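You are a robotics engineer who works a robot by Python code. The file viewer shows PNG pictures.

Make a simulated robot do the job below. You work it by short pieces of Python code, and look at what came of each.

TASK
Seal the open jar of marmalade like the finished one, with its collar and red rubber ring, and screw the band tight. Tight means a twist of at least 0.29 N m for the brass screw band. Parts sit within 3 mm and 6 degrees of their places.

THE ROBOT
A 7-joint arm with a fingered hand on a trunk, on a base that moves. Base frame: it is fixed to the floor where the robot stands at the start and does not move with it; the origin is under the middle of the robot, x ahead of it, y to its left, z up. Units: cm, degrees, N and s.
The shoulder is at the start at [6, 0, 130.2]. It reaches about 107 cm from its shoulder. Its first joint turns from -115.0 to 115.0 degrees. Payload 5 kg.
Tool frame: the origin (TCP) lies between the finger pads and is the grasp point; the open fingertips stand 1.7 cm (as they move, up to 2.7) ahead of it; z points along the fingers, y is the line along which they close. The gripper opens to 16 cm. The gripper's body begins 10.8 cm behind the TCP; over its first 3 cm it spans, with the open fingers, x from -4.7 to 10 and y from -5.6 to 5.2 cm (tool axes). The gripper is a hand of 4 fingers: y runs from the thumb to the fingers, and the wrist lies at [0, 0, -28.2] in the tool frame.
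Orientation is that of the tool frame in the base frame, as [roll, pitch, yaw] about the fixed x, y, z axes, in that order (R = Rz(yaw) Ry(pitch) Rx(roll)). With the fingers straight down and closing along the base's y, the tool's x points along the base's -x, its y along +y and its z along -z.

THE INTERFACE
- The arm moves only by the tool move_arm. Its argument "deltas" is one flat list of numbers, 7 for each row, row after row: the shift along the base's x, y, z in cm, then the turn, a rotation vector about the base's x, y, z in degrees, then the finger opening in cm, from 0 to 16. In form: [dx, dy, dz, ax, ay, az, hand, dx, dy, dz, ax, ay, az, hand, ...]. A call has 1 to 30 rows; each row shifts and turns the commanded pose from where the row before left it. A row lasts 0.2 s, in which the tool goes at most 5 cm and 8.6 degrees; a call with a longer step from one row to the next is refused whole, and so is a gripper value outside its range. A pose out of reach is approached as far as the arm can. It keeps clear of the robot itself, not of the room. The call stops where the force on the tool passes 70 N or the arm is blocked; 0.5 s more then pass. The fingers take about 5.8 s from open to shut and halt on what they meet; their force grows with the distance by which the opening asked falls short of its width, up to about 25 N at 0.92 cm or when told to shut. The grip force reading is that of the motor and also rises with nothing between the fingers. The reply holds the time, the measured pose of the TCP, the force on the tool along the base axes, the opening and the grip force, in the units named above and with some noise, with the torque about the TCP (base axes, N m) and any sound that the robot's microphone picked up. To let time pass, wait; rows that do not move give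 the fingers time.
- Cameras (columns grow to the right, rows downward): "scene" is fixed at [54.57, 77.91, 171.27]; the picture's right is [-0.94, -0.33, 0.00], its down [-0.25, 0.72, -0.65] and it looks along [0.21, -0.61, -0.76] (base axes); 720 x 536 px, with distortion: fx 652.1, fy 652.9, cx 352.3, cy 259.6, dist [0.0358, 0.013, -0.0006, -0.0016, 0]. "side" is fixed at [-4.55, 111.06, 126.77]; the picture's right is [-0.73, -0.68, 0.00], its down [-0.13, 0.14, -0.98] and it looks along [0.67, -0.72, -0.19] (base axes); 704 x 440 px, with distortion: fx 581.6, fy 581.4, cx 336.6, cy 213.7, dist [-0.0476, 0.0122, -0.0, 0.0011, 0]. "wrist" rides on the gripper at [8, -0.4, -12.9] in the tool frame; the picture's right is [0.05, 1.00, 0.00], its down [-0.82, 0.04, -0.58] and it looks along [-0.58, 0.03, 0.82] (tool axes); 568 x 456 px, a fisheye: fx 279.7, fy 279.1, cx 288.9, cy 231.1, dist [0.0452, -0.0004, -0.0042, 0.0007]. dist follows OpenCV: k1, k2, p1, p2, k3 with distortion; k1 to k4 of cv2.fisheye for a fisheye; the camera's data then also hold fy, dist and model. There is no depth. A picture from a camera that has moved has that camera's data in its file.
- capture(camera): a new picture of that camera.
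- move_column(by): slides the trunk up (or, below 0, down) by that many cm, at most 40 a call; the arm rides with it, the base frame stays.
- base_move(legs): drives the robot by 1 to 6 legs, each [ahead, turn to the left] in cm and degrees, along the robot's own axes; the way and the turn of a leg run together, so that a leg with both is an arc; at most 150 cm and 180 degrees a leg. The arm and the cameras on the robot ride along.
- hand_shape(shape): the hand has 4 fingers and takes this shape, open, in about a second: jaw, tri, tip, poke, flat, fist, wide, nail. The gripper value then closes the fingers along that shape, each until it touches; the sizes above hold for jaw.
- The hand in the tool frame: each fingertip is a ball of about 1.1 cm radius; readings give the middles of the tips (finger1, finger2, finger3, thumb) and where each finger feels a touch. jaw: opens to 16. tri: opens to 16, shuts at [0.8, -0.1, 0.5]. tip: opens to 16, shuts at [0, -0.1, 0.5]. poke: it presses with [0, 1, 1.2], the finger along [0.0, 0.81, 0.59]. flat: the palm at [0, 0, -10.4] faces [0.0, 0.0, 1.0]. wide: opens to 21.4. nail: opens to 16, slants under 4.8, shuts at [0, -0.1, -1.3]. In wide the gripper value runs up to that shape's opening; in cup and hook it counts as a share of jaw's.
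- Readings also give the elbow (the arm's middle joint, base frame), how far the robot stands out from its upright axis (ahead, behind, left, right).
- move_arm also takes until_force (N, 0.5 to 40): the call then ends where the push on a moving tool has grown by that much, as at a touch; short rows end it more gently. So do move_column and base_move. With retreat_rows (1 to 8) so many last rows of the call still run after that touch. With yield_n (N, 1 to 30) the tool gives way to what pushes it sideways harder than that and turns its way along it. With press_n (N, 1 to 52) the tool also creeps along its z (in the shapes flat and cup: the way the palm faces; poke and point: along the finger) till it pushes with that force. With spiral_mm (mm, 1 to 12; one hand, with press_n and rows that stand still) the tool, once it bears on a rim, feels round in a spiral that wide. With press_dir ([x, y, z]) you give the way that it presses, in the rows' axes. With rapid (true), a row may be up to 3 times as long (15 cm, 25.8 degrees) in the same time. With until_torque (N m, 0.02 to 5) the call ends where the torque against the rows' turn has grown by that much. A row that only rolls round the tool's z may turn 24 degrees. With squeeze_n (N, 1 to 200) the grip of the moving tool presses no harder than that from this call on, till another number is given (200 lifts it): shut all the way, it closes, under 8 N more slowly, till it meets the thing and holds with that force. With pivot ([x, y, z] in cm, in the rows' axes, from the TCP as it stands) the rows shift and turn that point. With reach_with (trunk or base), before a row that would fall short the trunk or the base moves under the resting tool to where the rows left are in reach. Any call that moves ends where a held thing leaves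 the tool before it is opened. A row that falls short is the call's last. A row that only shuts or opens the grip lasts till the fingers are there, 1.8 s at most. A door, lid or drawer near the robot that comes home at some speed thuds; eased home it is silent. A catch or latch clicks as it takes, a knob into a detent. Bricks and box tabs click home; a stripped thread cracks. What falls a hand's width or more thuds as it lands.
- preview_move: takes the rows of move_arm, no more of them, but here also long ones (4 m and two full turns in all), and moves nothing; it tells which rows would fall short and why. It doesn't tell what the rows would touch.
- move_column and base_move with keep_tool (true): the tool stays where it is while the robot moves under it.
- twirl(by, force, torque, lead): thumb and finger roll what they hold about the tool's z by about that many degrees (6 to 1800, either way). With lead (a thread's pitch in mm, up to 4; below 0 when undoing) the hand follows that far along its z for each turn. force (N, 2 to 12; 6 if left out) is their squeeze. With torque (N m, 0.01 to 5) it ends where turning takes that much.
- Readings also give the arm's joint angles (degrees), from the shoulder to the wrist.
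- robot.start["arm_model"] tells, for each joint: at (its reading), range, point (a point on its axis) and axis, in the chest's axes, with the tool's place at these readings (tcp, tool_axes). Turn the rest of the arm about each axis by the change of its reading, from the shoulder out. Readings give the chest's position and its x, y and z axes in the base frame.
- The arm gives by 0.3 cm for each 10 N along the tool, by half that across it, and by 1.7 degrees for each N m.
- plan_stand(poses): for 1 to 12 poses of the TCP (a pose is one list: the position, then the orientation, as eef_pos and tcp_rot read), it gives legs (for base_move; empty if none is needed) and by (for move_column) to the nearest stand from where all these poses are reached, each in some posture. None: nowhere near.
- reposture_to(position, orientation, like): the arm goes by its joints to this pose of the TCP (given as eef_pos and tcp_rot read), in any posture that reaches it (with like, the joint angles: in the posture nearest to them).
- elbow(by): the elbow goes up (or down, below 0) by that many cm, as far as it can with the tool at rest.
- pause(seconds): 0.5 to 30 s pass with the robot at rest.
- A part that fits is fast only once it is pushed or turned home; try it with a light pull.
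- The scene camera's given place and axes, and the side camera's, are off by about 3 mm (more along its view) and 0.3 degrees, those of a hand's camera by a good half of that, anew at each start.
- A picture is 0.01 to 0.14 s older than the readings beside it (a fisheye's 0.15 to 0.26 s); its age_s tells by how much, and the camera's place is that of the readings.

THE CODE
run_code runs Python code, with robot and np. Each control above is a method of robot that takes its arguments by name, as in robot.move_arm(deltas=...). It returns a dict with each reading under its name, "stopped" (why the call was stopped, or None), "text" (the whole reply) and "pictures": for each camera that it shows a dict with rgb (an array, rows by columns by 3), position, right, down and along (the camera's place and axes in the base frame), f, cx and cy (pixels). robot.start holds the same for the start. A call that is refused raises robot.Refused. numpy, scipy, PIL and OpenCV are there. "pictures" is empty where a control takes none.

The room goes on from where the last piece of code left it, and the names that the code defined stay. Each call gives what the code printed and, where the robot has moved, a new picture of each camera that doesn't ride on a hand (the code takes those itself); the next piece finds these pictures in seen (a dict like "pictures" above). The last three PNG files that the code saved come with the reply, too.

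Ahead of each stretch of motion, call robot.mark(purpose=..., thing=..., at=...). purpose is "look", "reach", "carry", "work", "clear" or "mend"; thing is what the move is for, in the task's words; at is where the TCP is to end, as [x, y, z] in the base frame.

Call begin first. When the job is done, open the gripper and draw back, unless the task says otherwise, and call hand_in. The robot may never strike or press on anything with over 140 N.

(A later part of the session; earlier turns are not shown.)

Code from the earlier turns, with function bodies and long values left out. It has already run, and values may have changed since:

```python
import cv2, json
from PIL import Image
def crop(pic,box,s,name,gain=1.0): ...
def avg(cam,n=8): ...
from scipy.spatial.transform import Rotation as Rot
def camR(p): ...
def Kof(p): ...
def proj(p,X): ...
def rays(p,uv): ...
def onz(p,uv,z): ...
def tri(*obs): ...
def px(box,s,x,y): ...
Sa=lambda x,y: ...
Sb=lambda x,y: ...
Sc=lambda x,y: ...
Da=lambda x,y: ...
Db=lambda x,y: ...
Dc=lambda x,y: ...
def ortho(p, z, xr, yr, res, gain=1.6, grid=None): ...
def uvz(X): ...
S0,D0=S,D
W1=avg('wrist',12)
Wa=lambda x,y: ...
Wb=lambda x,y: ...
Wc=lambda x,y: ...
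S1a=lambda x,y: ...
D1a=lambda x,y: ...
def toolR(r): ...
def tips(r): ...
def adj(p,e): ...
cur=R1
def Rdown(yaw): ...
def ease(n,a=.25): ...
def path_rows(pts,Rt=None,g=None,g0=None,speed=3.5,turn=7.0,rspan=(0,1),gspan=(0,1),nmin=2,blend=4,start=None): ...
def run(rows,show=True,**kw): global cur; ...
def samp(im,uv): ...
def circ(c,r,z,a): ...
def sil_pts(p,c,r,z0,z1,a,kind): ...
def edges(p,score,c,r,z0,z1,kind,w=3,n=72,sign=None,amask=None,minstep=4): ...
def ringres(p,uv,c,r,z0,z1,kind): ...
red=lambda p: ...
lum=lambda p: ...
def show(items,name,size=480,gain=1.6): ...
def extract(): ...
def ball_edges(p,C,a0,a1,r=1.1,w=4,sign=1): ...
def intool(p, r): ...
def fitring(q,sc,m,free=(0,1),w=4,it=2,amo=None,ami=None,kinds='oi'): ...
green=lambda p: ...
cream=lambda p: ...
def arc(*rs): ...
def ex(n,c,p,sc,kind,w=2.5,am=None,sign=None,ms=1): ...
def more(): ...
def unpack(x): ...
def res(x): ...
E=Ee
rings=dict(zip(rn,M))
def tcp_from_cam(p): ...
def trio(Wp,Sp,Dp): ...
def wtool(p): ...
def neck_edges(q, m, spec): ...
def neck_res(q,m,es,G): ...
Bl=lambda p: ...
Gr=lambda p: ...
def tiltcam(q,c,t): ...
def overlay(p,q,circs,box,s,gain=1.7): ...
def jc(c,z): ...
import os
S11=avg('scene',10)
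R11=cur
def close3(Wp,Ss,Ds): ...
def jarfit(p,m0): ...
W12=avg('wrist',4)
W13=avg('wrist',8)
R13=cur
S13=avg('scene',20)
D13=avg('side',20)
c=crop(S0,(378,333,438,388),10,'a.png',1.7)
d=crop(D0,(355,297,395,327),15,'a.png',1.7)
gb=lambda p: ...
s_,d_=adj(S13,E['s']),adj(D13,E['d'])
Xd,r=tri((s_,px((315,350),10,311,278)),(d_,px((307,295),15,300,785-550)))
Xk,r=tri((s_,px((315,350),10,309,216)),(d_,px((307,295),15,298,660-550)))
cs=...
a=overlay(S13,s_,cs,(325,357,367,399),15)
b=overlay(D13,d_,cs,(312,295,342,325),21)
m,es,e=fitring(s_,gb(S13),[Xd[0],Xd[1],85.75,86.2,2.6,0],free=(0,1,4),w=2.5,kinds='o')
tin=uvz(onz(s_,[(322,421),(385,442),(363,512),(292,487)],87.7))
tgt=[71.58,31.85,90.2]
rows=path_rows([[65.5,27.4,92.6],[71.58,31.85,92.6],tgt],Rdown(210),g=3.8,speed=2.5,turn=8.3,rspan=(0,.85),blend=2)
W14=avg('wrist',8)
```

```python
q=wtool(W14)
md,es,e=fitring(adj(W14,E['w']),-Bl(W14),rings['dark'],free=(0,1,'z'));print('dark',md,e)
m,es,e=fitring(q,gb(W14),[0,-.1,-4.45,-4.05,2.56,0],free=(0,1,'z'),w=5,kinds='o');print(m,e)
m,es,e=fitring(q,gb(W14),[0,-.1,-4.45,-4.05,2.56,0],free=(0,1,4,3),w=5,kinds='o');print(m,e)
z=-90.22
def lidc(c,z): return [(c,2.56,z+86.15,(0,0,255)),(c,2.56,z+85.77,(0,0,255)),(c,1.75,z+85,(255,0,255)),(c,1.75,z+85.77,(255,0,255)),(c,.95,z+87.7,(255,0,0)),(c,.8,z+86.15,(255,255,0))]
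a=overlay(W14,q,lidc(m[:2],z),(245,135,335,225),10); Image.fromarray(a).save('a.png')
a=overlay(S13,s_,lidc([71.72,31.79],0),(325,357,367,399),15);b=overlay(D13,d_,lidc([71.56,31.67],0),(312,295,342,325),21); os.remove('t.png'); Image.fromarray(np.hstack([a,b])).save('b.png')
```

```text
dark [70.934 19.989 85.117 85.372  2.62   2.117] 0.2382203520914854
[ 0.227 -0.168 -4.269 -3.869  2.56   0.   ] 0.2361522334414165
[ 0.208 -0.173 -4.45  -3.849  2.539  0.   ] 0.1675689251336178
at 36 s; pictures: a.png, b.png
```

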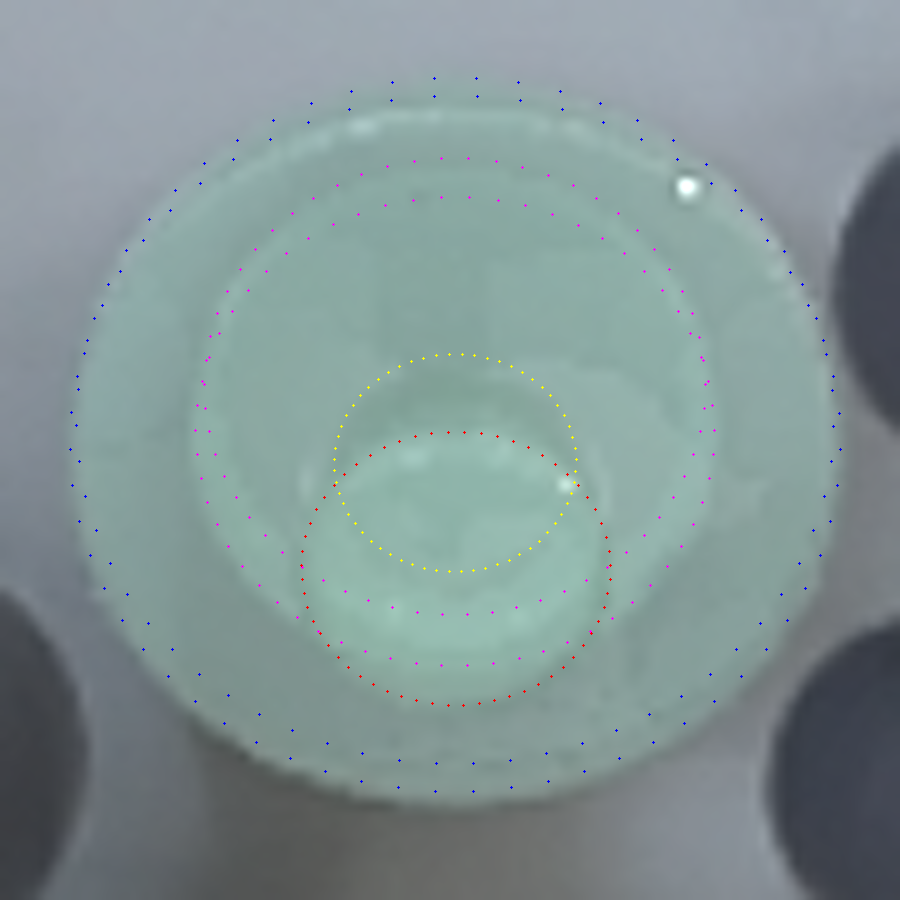

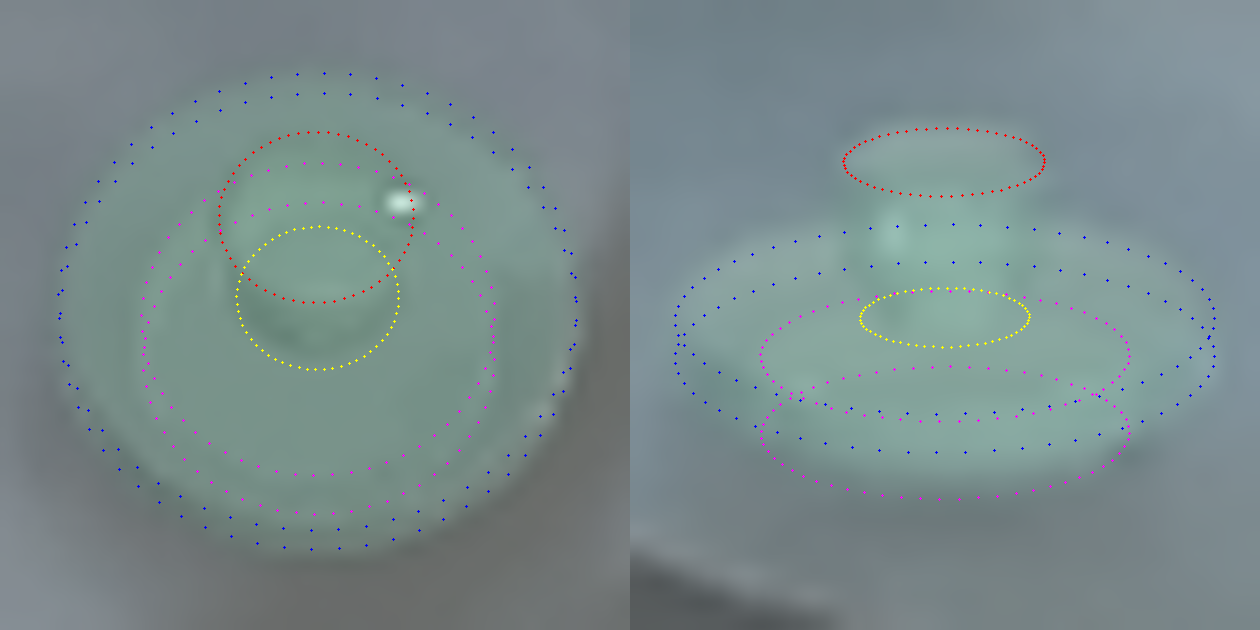

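```python
TL=Rot.from_euler('x',-4,degrees=True)
tgt=np.array(cur['eef_pos'])+[-.18,-.02,-2.25]
robot.mark(purpose='reach',thing='glass lid',at=[float(v) for v in tgt])
rows=path_rows([tgt],Rdown(209.8)*TL,g=3.3,speed=.9,rspan=(0,.8))
rows=np.vstack([rows,[0,0,0,0,0,0,2.8],[0,0,0,0,0,0,1.25],[0,0,0,0,0,0,1.25]])
run(rows,squeeze_n=8)
W15=avg('wrist',8); R15=cur
crop(W15,(190,110,390,290),5,'a.png',1.6); print(tcp_from_cam(W15))
def wlevel(p,r):
    # corrected wrist camera in a level frame at the TCP that has the tool's yaw: (x, -y, up)
    q=wtool(p); F=np.diag([1,-1,-1.]); Rm=toolR(r); yaw=np.arctan2(Rm[1,0],Rm[0,0]); A=Rot.from_euler('z',-yaw).as_matrix()@Rm@F
    for k in('position','right','down','along'): q[k]=A@q[k]
    return q
q=wlevel(W15,R15); print(fitring(q,gb(W15),[0,-.1,-2.2,-1.7,2.55,0],free=(0,1,'z'),w=4,kinds='o',amo=arc((340,70),(130,200)))[::2])
```

```text
6 rows; stopped: None
clock: 39.5
eef_pos: [71.66, 31.92, 87.99]
tcp_rot: [176.0, 0.3, -150.1]
contact_force: [0.1, -0.1, 0.4]
mean force: [0.19, -0.1, 0.6]
ft_torque: [-0.03, -0.02, 0.03]
finger_gap: 1.72
grip_force: 8.5
shape: jaw
fingertips: [[3.0, 1.49, 0.55], [0.06, 2.23, 0.59], [-2.99, 1.55, 0.55], [0.1, -2.04, 0.35]]
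touch: [-, [0.12, 1.47, 0.96], -, [-0.17, -2.16, 1.75]]
joint angles: [22.2, 45.7, 8.4, 127.1, -16.7, 9.4, -86.7]
elbow: [65.6, 22.93, 154.49]
joints allow a turn about the tool's z of: [350.0, -130.0]
chest position: [31.59, 10.71, 130.18]
[71.615 31.629 87.949]
(array([ 0.065, -0.529, -2.145, -1.645,  2.55 ,  0.   ]), np.float64(0.27479315992627207))
at 40 s; pictures: scene, side, a.png
```

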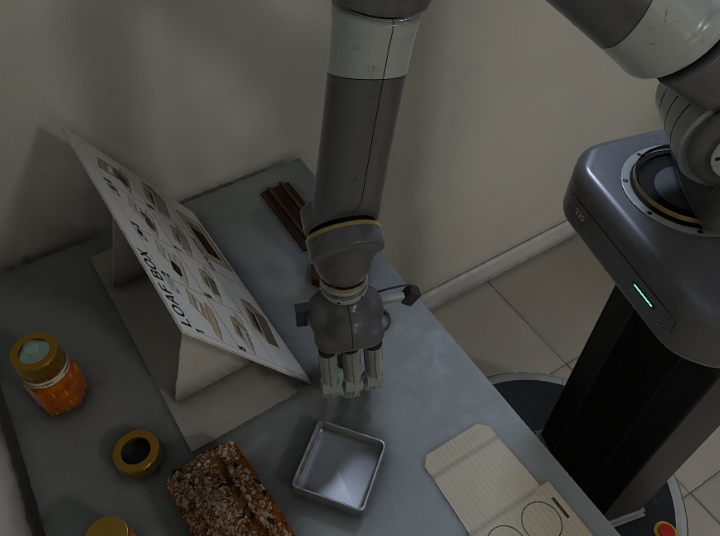

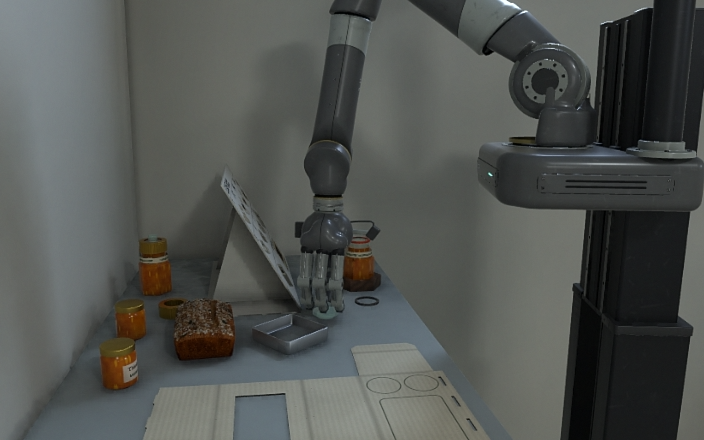

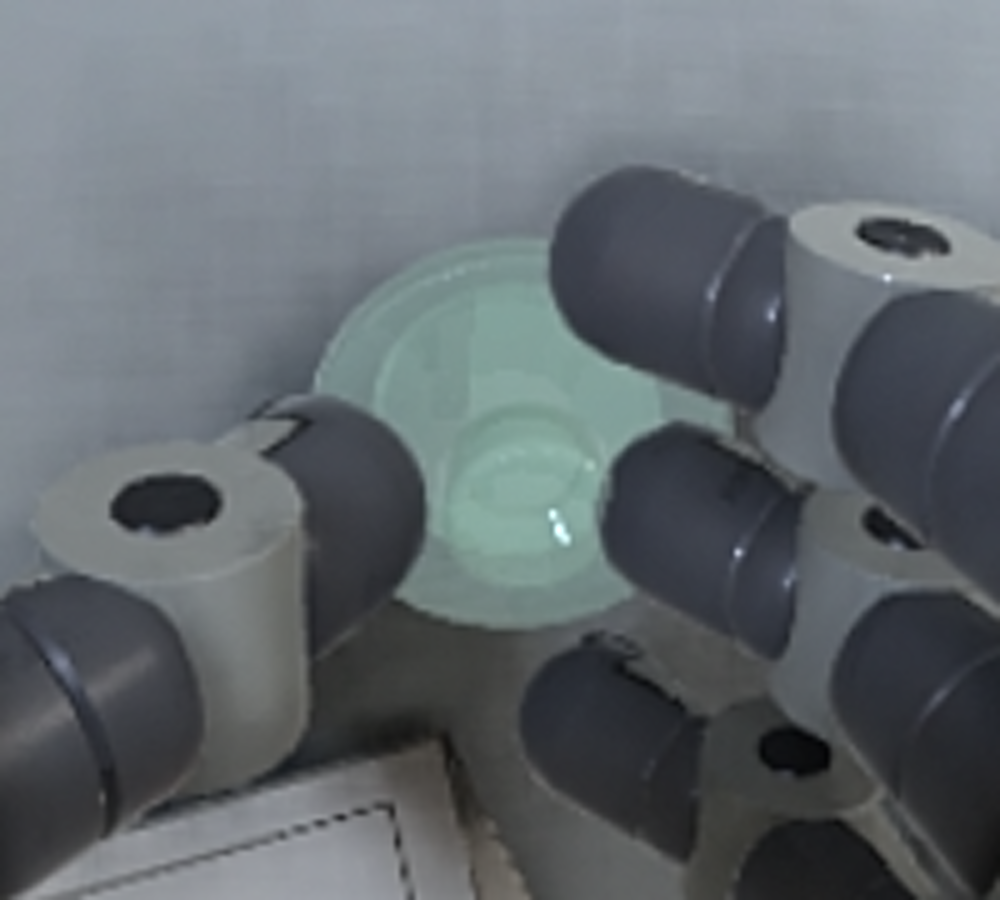

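```python
robot.mark(purpose='mend',thing='glass lid',at=[71.4,32.25,88.14])
tx=np.array([np.cos(np.radians(209.8)),np.sin(np.radians(209.8)),0]); ty=np.array([tx[1],-tx[0],0])
d=ty*.45+tx*.03+[0,0,.28]
rows=[[0,0,0,0,0,0,2.8],list(d)+list(tx*4)+[2.8],[0,0,0,0,0,0,2.8],[0,0,0,0,0,0,2.15],[0,0,-.13,0,0,0,2.15],[0,0,0,0,0,0,2.15],[0,0,0,0,0,0,1.25],[0,0,0,0,0,0,1.25]]
run(rows,squeeze_n=8)
W15=avg('wrist',8); R15=cur
crop(W15,(190,110,390,290),5,'a.png',1.6); print(tcp_from_cam(W15))
q=wlevel(W15,R15); print(fitring(q,gb(W15),[0,-.1,-2.3,-1.8,2.55,0],free=(0,1,'z'),w=4,kinds='o',amo=arc((350,70),(140,200)))[::2])
```

```text
8 rows; stopped: None
clock: 42.9
eef_pos: [71.25, 32.22, 88.18]
tcp_rot: [179.5, 0.0, -150.0]
contact_force: [-0.1, -0.5, 0.6]
mean force: [0.0, -0.08, 0.9]
ft_torque: [0.04, -0.01, 0.02]
finger_gap: 1.46
grip_force: 7.6
shape: jaw
fingertips: [[3.01, 1.67, 0.47], [0.04, 1.99, 0.69], [-3.0, 1.57, 0.57], [-0.03, -1.76, 0.23]]
touch: [-, [0.03, 1.16, 0.7], -, [-0.16, -1.0, 0.72]]
joint angles: [13.9, 44.9, 3.1, 127.4, -15.9, 9.1, -82.7]
elbow: [63.95, 26.58, 154.95]
joints allow a turn about the tool's z of: [350.0, -140.0]
chest position: [31.59, 10.71, 130.18]
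[71.241 32.052 88.327]
(array([ 0.053, -0.235, -2.22 , -1.72 ,  2.55 ,  0.   ]), np.float64(0.17759973499888038))
at 43 s; pictures: scene, side, a.png
```

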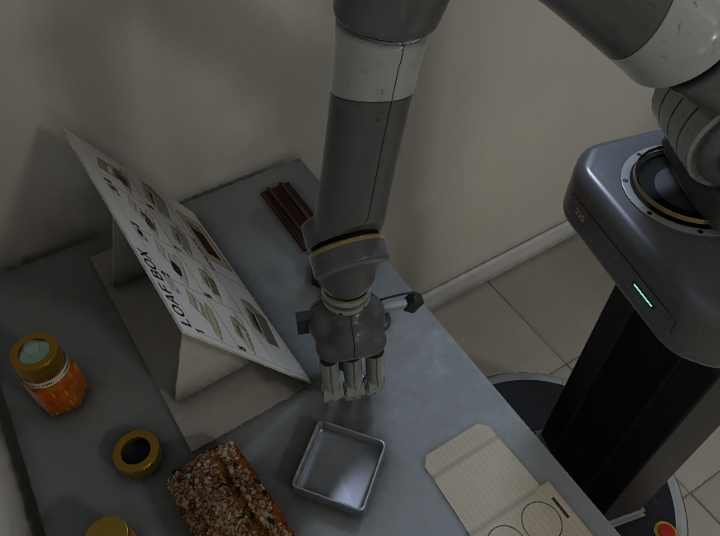

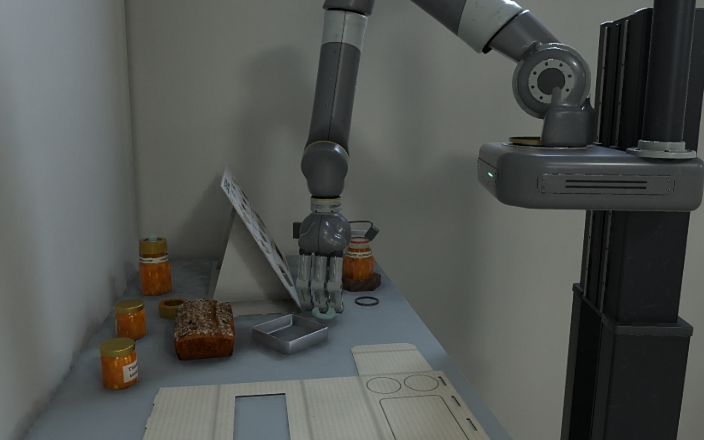

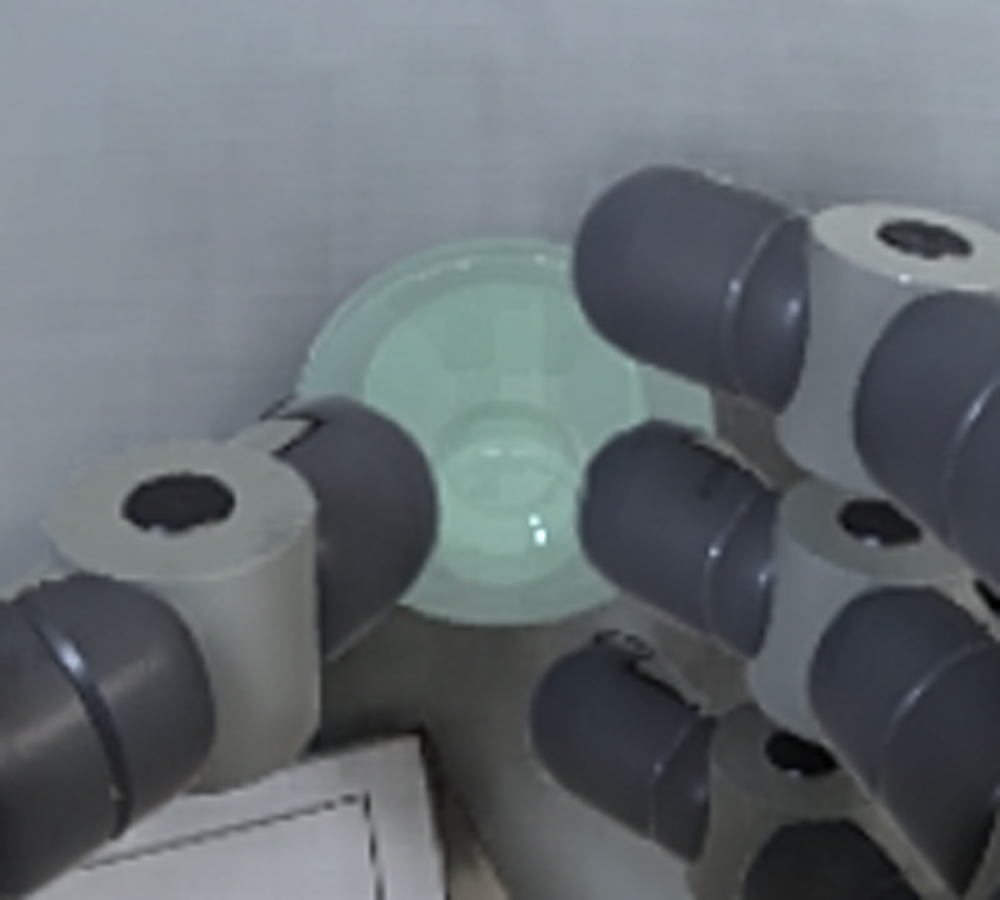

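```python
robot.mark(purpose='carry',thing='glass lid',at=[79.8,12.4,99.6])
run([[0,0,.4,0,0,0,1.25],[0,0,.8,0,0,0,1.25],[0,-.1,.8,0,0,0,1.25],[0,-.2,.6,0,0,0,1.25]])
W16=avg('wrist',8); D16=avg('side',8); R16=cur
crop(W16,(190,110,390,290),5,'a.png',1.6); crop(D16,(295,270,355,330),12,'b.png',1.8)
q=wlevel(W16,R16); print(fitring(q,gb(W16),[0,-.1,-2.3,-1.8,2.55,0],free=(0,1,'z'),w=4,kinds='o',amo=arc((350,70),(140,200)))[::2])
```

```text
4 rows; stopped: None
clock: 44.1
eef_pos: [71.34, 31.86, 90.83]
tcp_rot: [179.7, 0.1, -150.1]
contact_force: [-0.1, 0.2, -0.3]
ft_torque: [-0.02, -0.04, -0.02]
finger_gap: 1.42
grip_force: 4.2
shape: jaw
fingertips: [[3.01, 1.67, 0.47], [0.02, 1.95, 0.74], [-3.04, 1.52, 0.51], [-0.01, -1.93, 0.43]]
touch: [-, [0.0, 1.07, 0.64], -, [-0.1, -0.98, 0.7]]
joint angles: [15.4, 40.8, 4.3, 129.0, -16.7, 12.2, -83.9]
elbow: [62.47, 25.43, 156.97]
joints allow a turn about the tool's z of: [350.0, -130.0]
chest position: [31.58, 10.72, 130.17]
(array([-0.026, -0.171, -2.399, -1.899,  2.55 ,  0.   ]), np.float64(0.2149405976200669))
at 44 s; pictures: scene, side, a.png, b.png
```

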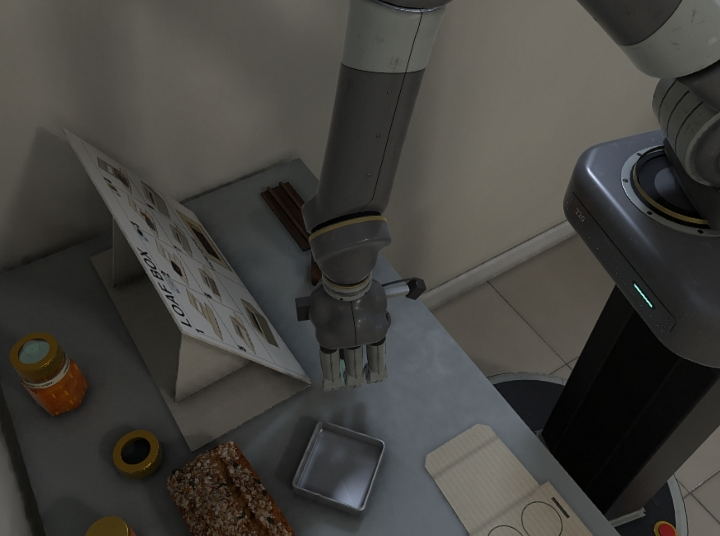

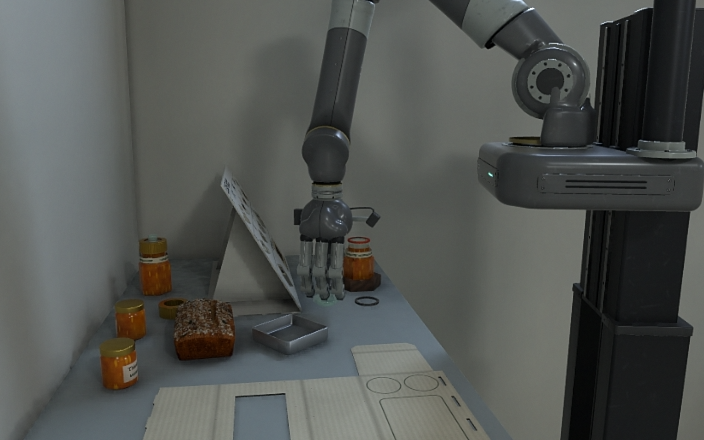

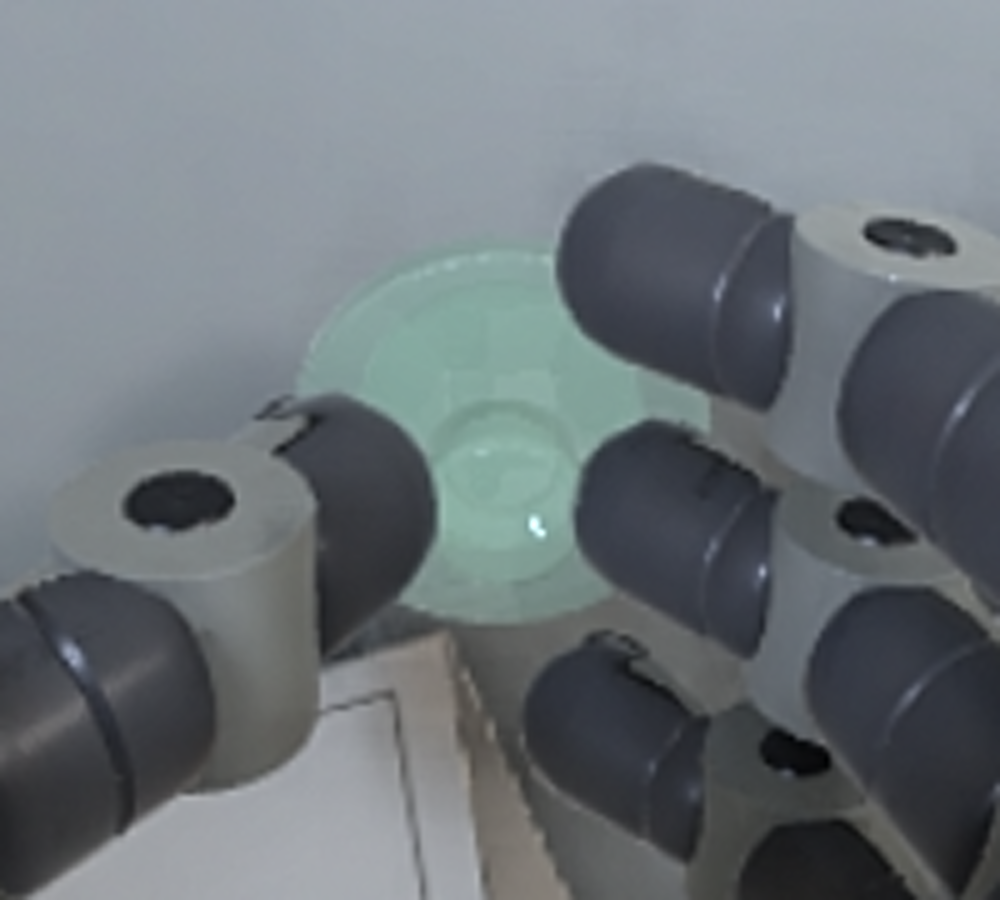

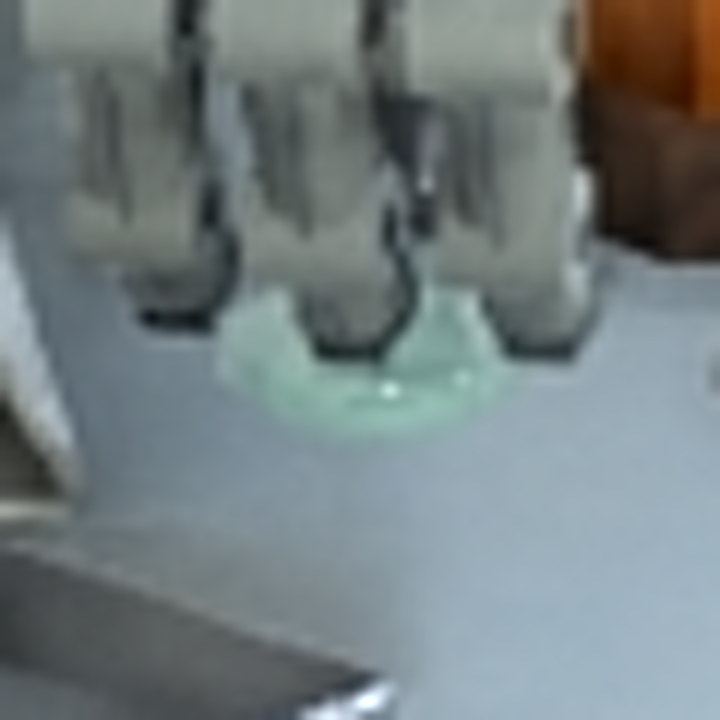

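```python
tgt=[79.77,12.41,99.7]
rows=path_rows([[71.6,29.5,101],[79.77,12.41,102],tgt],Rdown(141),g=1.25,speed=2.8,turn=8,rspan=(.15,.92),blend=4)
run(rows)
W17=avg('wrist',8); S17=avg('scene',12); D17=avg('side',12); R17=cur
trio(W17,S17,D17); print(tcp_from_cam(W17))
q=wlevel(W17,R17); print(fitring(q,gb(W17),[0,-.15,-2.35,-1.85,2.55,0],free=(0,1,'z'),w=3,kinds='o',amo=arc((350,70),(140,200)))[::2])
```

```text
14 rows; stopped: None
clock: 47.3
eef_pos: [79.75, 12.4, 99.64]
tcp_rot: [-179.8, 0.0, 141.2]
contact_force: [0.8, -0.2, -0.7]
ft_torque: [0.02, 0.0, -0.02]
finger_gap: 1.43
grip_force: 5.3
shape: jaw
fingertips: [[3.01, 1.67, 0.47], [0.02, 1.95, 0.74], [-3.04, 1.61, 0.56], [-0.01, -1.93, 0.43]]
touch: [-, [-0.03, 1.16, 0.69], -, [-0.04, -0.92, 0.78]]
joint angles: [33.0, 30.6, -8.0, 124.1, 1.2, 29.9, -69.0]
elbow: [59.7, 15.67, 161.56]
joints allow a turn about the tool's z of: [330.0, -150.0]
chest position: [31.62, 10.69, 130.12]
[79.7   12.373 99.516]
(array([ 0.069, -0.18 , -2.234, -1.734,  2.55 ,  0.   ]), np.float64(0.2598995106550856))
at 47 s; pictures: scene, side, a.png, b.png
```

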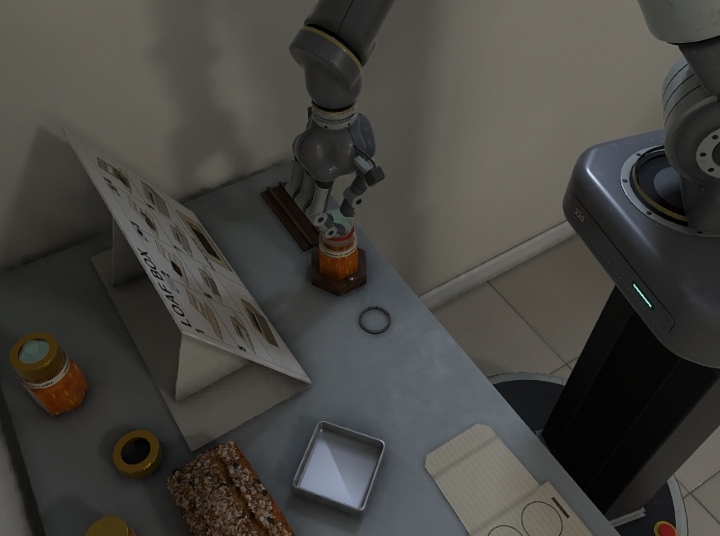

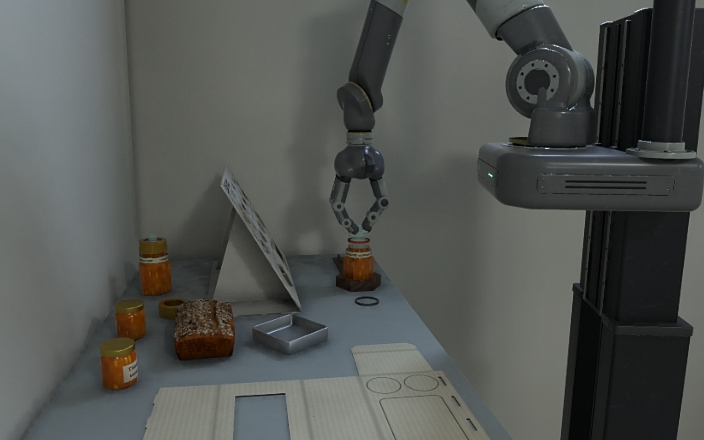

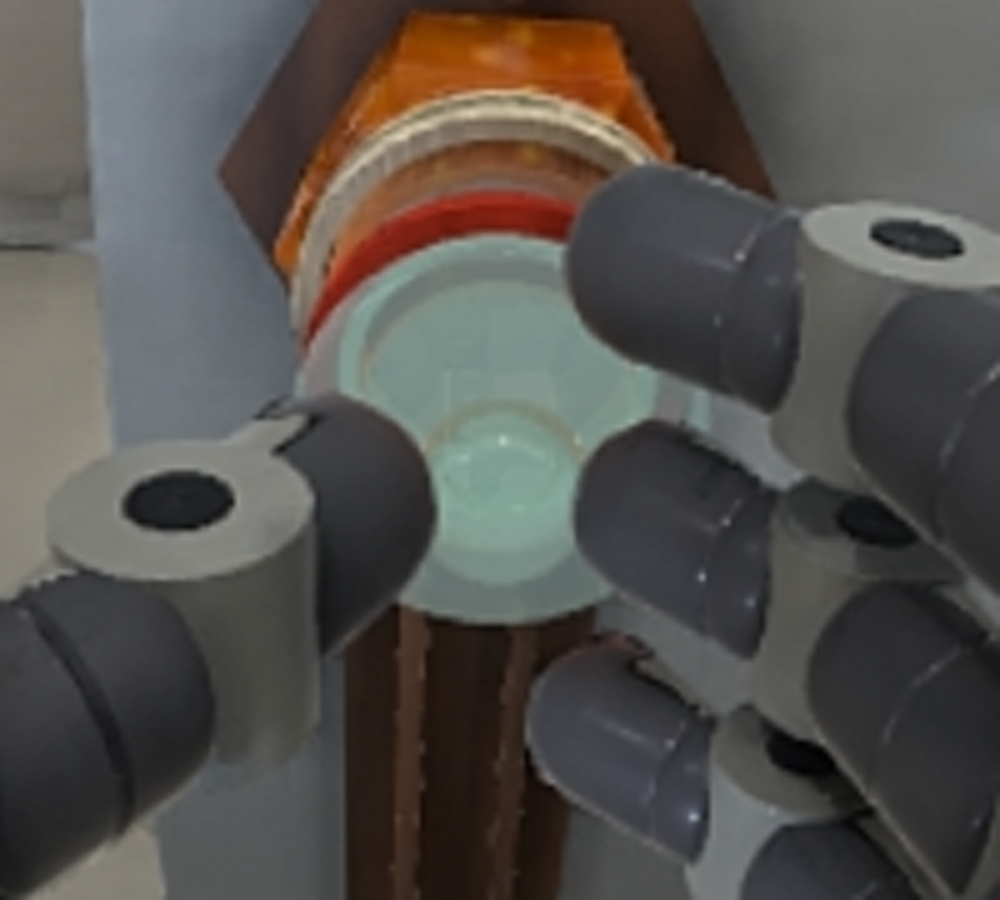

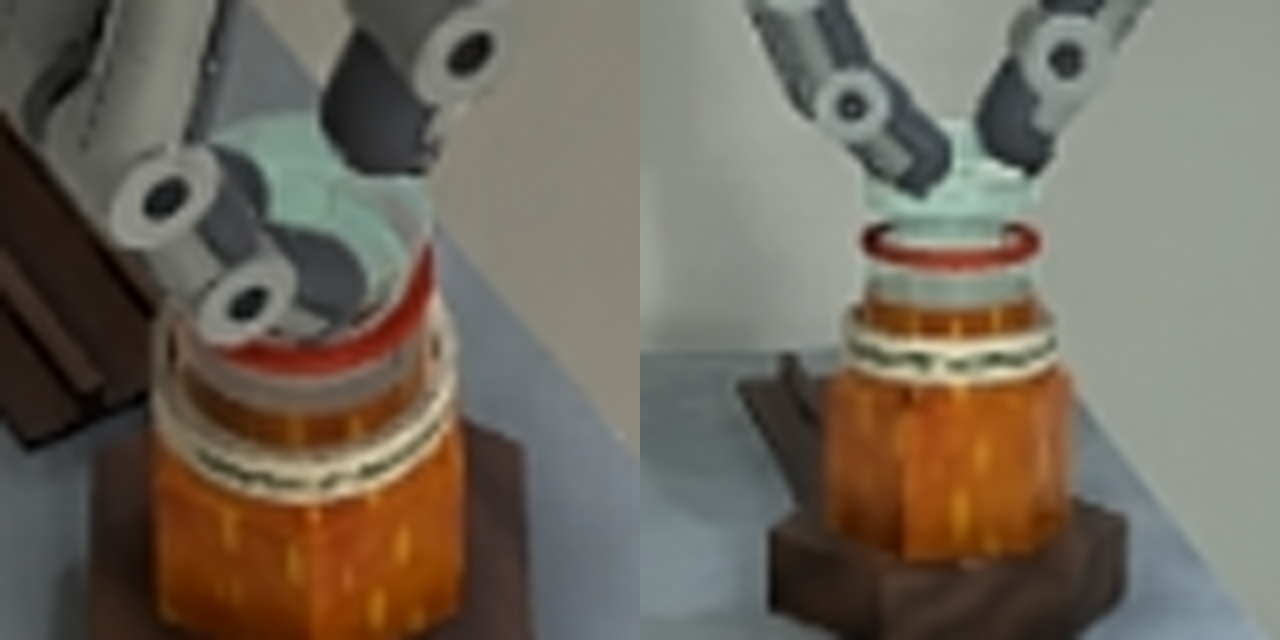

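```python
m12=jarfit(W12,[-.1,-.12,-.75])
q12=wlevel(W12,R11); q17=wlevel(W17,R17)
am=arc((340,65))
r12,_,e=fitring(q12,red(W12),[-.1,-.12,-.75,-.35,2.6,2.14],free=(0,1,4,5),w=4);print(r12,e)
r12b,_,e=fitring(q12,red(W12),r12,free=(0,1),kinds='o',amo=am);print(r12b,e)
c12,ec12,e=fitring(q12,Bl(W12),[-.1,-.12,-4.05,-2.95,3.08,2.68],free=(0,1),kinds='o',amo=arc((320,60)));print('collar',c12,e)
for dz in (3.3,3.4,3.5):
    r17,er,e=fitring(q17,red(W17),r12b-[0,0,dz,dz,0,0],free=(0,1),kinds='o',amo=am,w=3);print(dz,r17,e)
    c17,ec,e=fitring(q17,Bl(W17),c12-[0,0,dz,dz,0,0],free=(0,1),kinds='o',amo=arc((320,60)),w=3);print('collar',c17,e)
for z in (-2.25,-2.35):
    l17,el,e=fitring(q17,Gr(W17),[0,-.15,z,z+.5,2.55,0],free=(0,1),w=3,kinds='o',amo=arc((350,60),(150,205)));print('lid',l17,e)
show([(W12,ec12),(W17,er+ec+el)],'a.png',600)
```

```text
jar [-0.082 -0.12  -0.636] 0.14871086352320068
[-0.129 -0.135 -0.75  -0.35   2.623  2.228] 0.4028835634674441
[-0.091 -0.135 -0.75  -0.35   2.623  2.228] 0.20698060757015352
collar [-0.065 -0.194 -4.05  -2.95   3.08   2.68 ] 0.17642690742828876
3.3 [-0.1   -0.098 -4.05  -3.65   2.623  2.228] 0.12406031719767921
collar [-0.065 -0.186 -7.35  -6.25   3.08   2.68 ] 0.20814574227523702
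3.4 [-0.133 -0.096 -4.15  -3.75   2.623  2.228] 0.11468587860830863
collar [-0.098 -0.204 -7.45  -6.35   3.08   2.68 ] 0.23276470450192738
3.5 [-0.166 -0.09  -4.25  -3.85   2.623  2.228] 0.12105050389517383
collar [-0.118 -0.204 -7.55  -6.45   3.08   2.68 ] 0.20699261644985598
lid [ 0.066 -0.152 -2.25  -1.75   2.55   0.   ] 0.12121711551387969
lid [ 0.008 -0.126 -2.35  -1.85   2.55   0.   ] 0.24854698179879128
at 47 s; pictures: a.png
```

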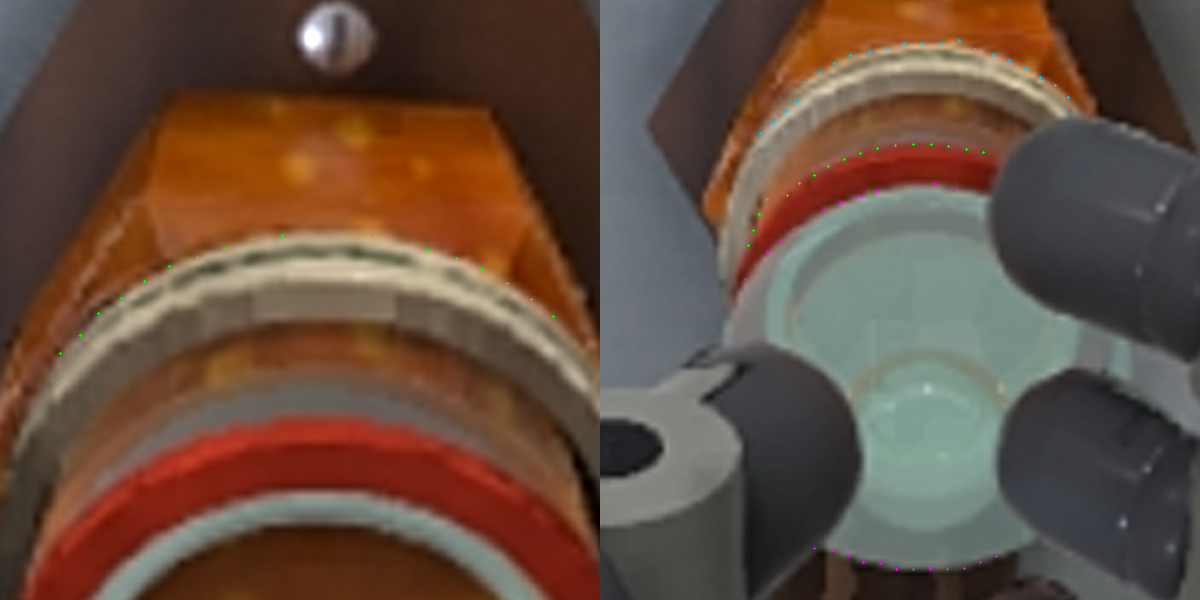

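```python
robot.mark(purpose='carry',thing='glass lid',at=[79.86,12.28,98.15])
run([[.105,-.125,-.15,0,0,0,1.25]]+[[0,0,-.2,0,0,0,1.25]]*6+[[0,0,-.12,0,0,0,1.25]]*3,until_force=2.5)
W18=avg('wrist',8); S18=avg('scene',12); D18=avg('side',12); R18=cur
trio(W18,S18,D18); print(tcp_from_cam(W18))
q=wlevel(W18,R18); print(fitring(q,Gr(W18),[0,-.15,-2.25,-1.75,2.55,0],free=(0,1,'z'),w=3,kinds='o',amo=arc((350,60),(150,205)))[::2])
```

```text
10 rows; stopped: stopped in row 6: the force on the tool changed by as much as was asked; the commanded pose now lies on the row's line, as far along as the tool got
clock: 49.0
eef_pos: [79.94, 12.42, 98.89]
tcp_rot: [-179.8, 0.1, 141.2]
contact_force: [-1.1, -0.1, -0.1]
ft_torque: [0.01, 0.01, 0.0]
finger_gap: 1.4
grip_force: 5.2
shape: jaw
fingertips: [[3.01, 1.48, 0.51], [-0.07, 1.94, 0.65], [-3.05, 1.46, 0.48], [-0.01, -1.93, 0.43]]
touch: [-, [0.0, 0.96, 0.73], -, [-0.02, -0.95, 0.71]]
joint angles: [33.3, 31.6, -7.7, 123.9, 1.6, 29.1, -69.0]
elbow: [59.97, 15.24, 161.24]
joints allow a turn about the tool's z of: [330.0, -150.0]
chest position: [31.61, 10.71, 130.12]
stopped in row 6: the force on the tool changed by as much as was asked; the commanded pose now lies on the row's line, as far along as the tool got
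[79.847 12.356 99.006]
(array([ 0.017, -0.128, -2.403, -1.903,  2.55 ,  0.   ]), np.float64(0.1770796090274265))
at 49 s; pictures: scene, side, a.png, b.png
```

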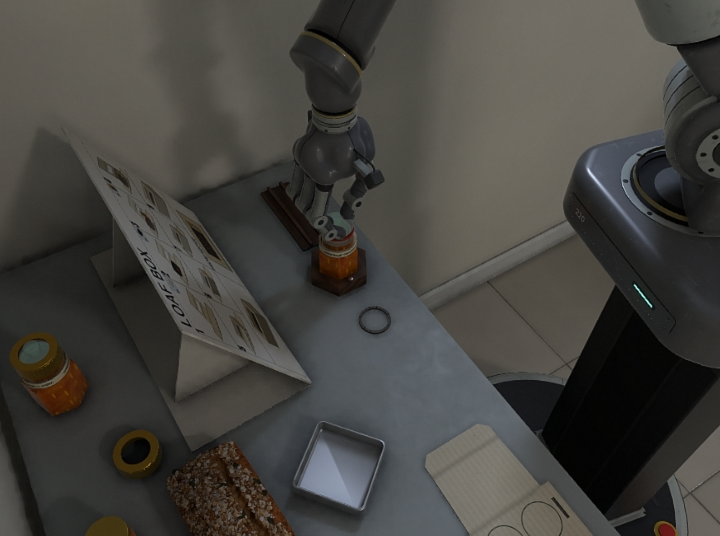

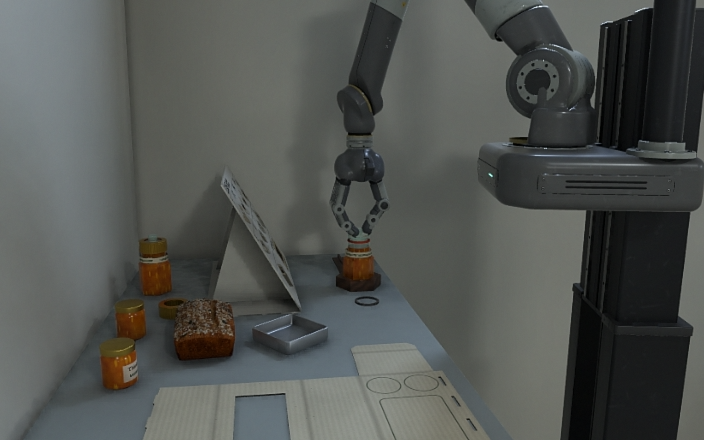

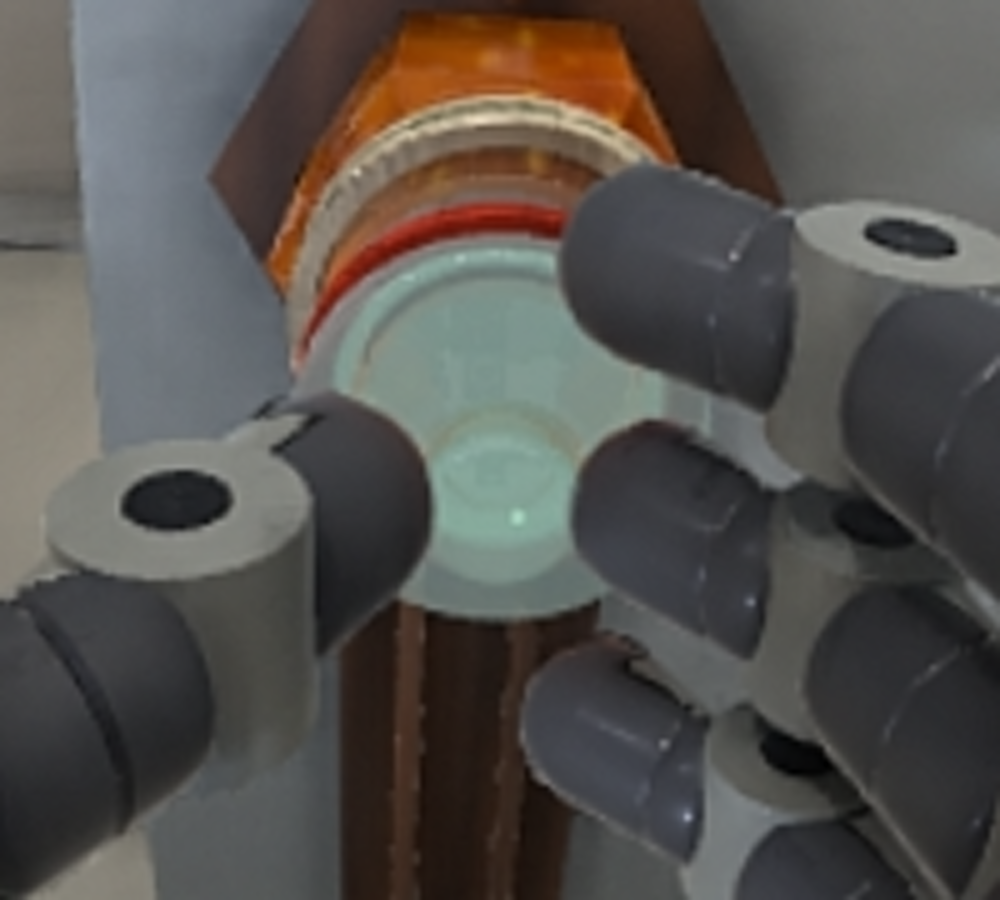

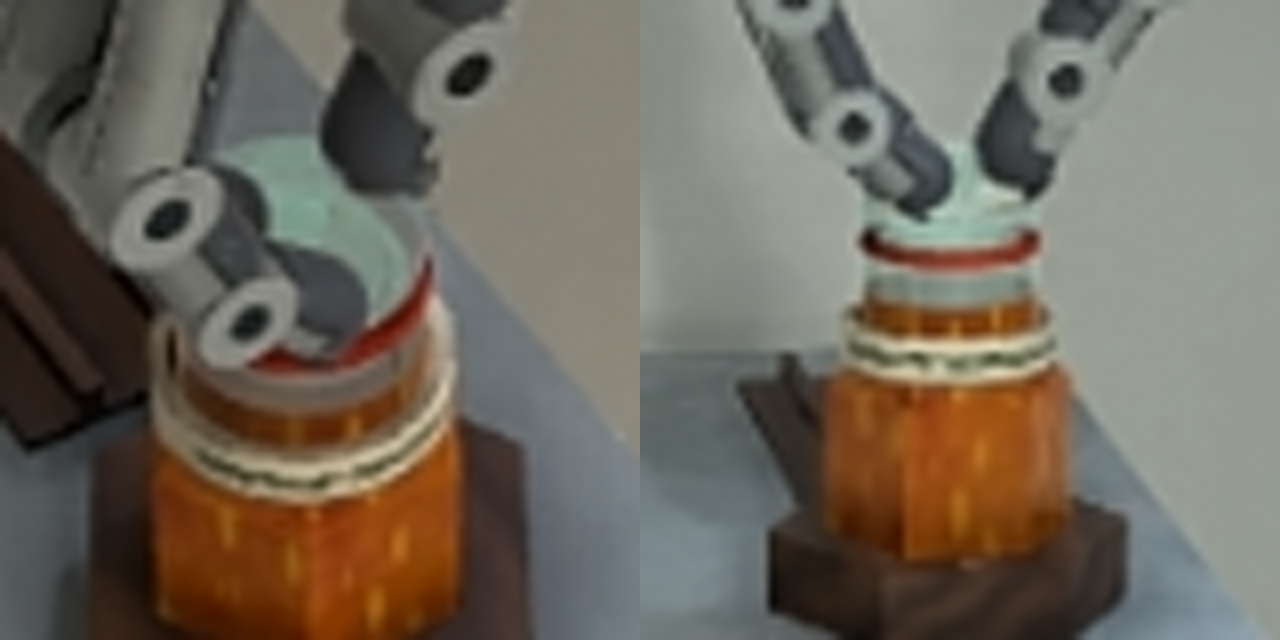

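```python
q18=wlevel(W18,R18)
for dz in (2.6,2.7,2.8):
    r,er,e=fitring(q18,red(W18),r12b-[0,0,dz,dz,0,0],free=(0,1),kinds='o',amo=am,w=3);print(dz,r,e)
    c,ec,e=fitring(q18,Bl(W18),c12-[0,0,dz,dz,0,0],free=(0,1),kinds='o',amo=arc((320,60)),w=3);print('collar',c,e)
W18b=avg('wrist',24)
def enh(p,box,s):
    x0,y0,x1,y1=box; c=cv2.resize(p['rgb'][y0:y1,x0:x1].astype(np.float32),None,fx=s,fy=s,interpolation=cv2.INTER_CUBIC)
    mu=c[c.shape[0]//2-50:c.shape[0]//2+50,c.shape[1]//2-50:c.shape[1]//2+50].mean((0,1))
    return np.clip((c-mu)*5+150,0,255).astype(np.uint8)
out=[]
for p,q,dz,jx in ((W17,q17,3.4,-.14),(W18b,q18,2.7,0)):
    box=(245,145,337,240); im=enh(p,box,8).copy()
    for c,r_,z,col in [([jx,-.12],1.9,-.72-dz+.26,(0,0,255)),([.05,-.15],1.75,-3.03,(255,0,255))]:
        uv=proj(q,circ(c,r_,z,np.linspace(0,2*np.pi,40,endpoint=False)))
        for u in (uv-box[:2]+.5)*8-.5: cv2.circle(im,(int(round(u[0])),int(round(u[1]))),1,col,-1)
    out.append(im)
Image.fromarray(np.hstack(out)).save('a.png')
Image.fromarray(np.hstack([enh(W15,box,8),enh(W16,box,8)])).save('b.png')
Image.fromarray(np.hstack([crop(p,(344,222,374,252),20,'c.png',1.5) for p in (D17,D18)])).save('c.png')
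```

```text
2.6 [-0.009 -0.107 -3.35  -2.95   2.623  2.228] 0.1647498261592756
collar [ 0.032 -0.186 -6.65  -5.55   3.08   2.68 ] 0.14505609396964575
2.7 [-0.045 -0.098 -3.45  -3.05   2.623  2.228] 0.21803075537453226
collar [ 0.007 -0.187 -6.75  -5.65   3.08   2.68 ] 0.1523093909556582
2.8 [-0.079 -0.106 -3.55  -3.15   2.623  2.228] 0.10392820417831335
collar [-0.016 -0.177 -6.85  -5.75   3.08   2.68 ] 0.2024577456289194
at 49 s; pictures: a.png, b.png, c.png
```

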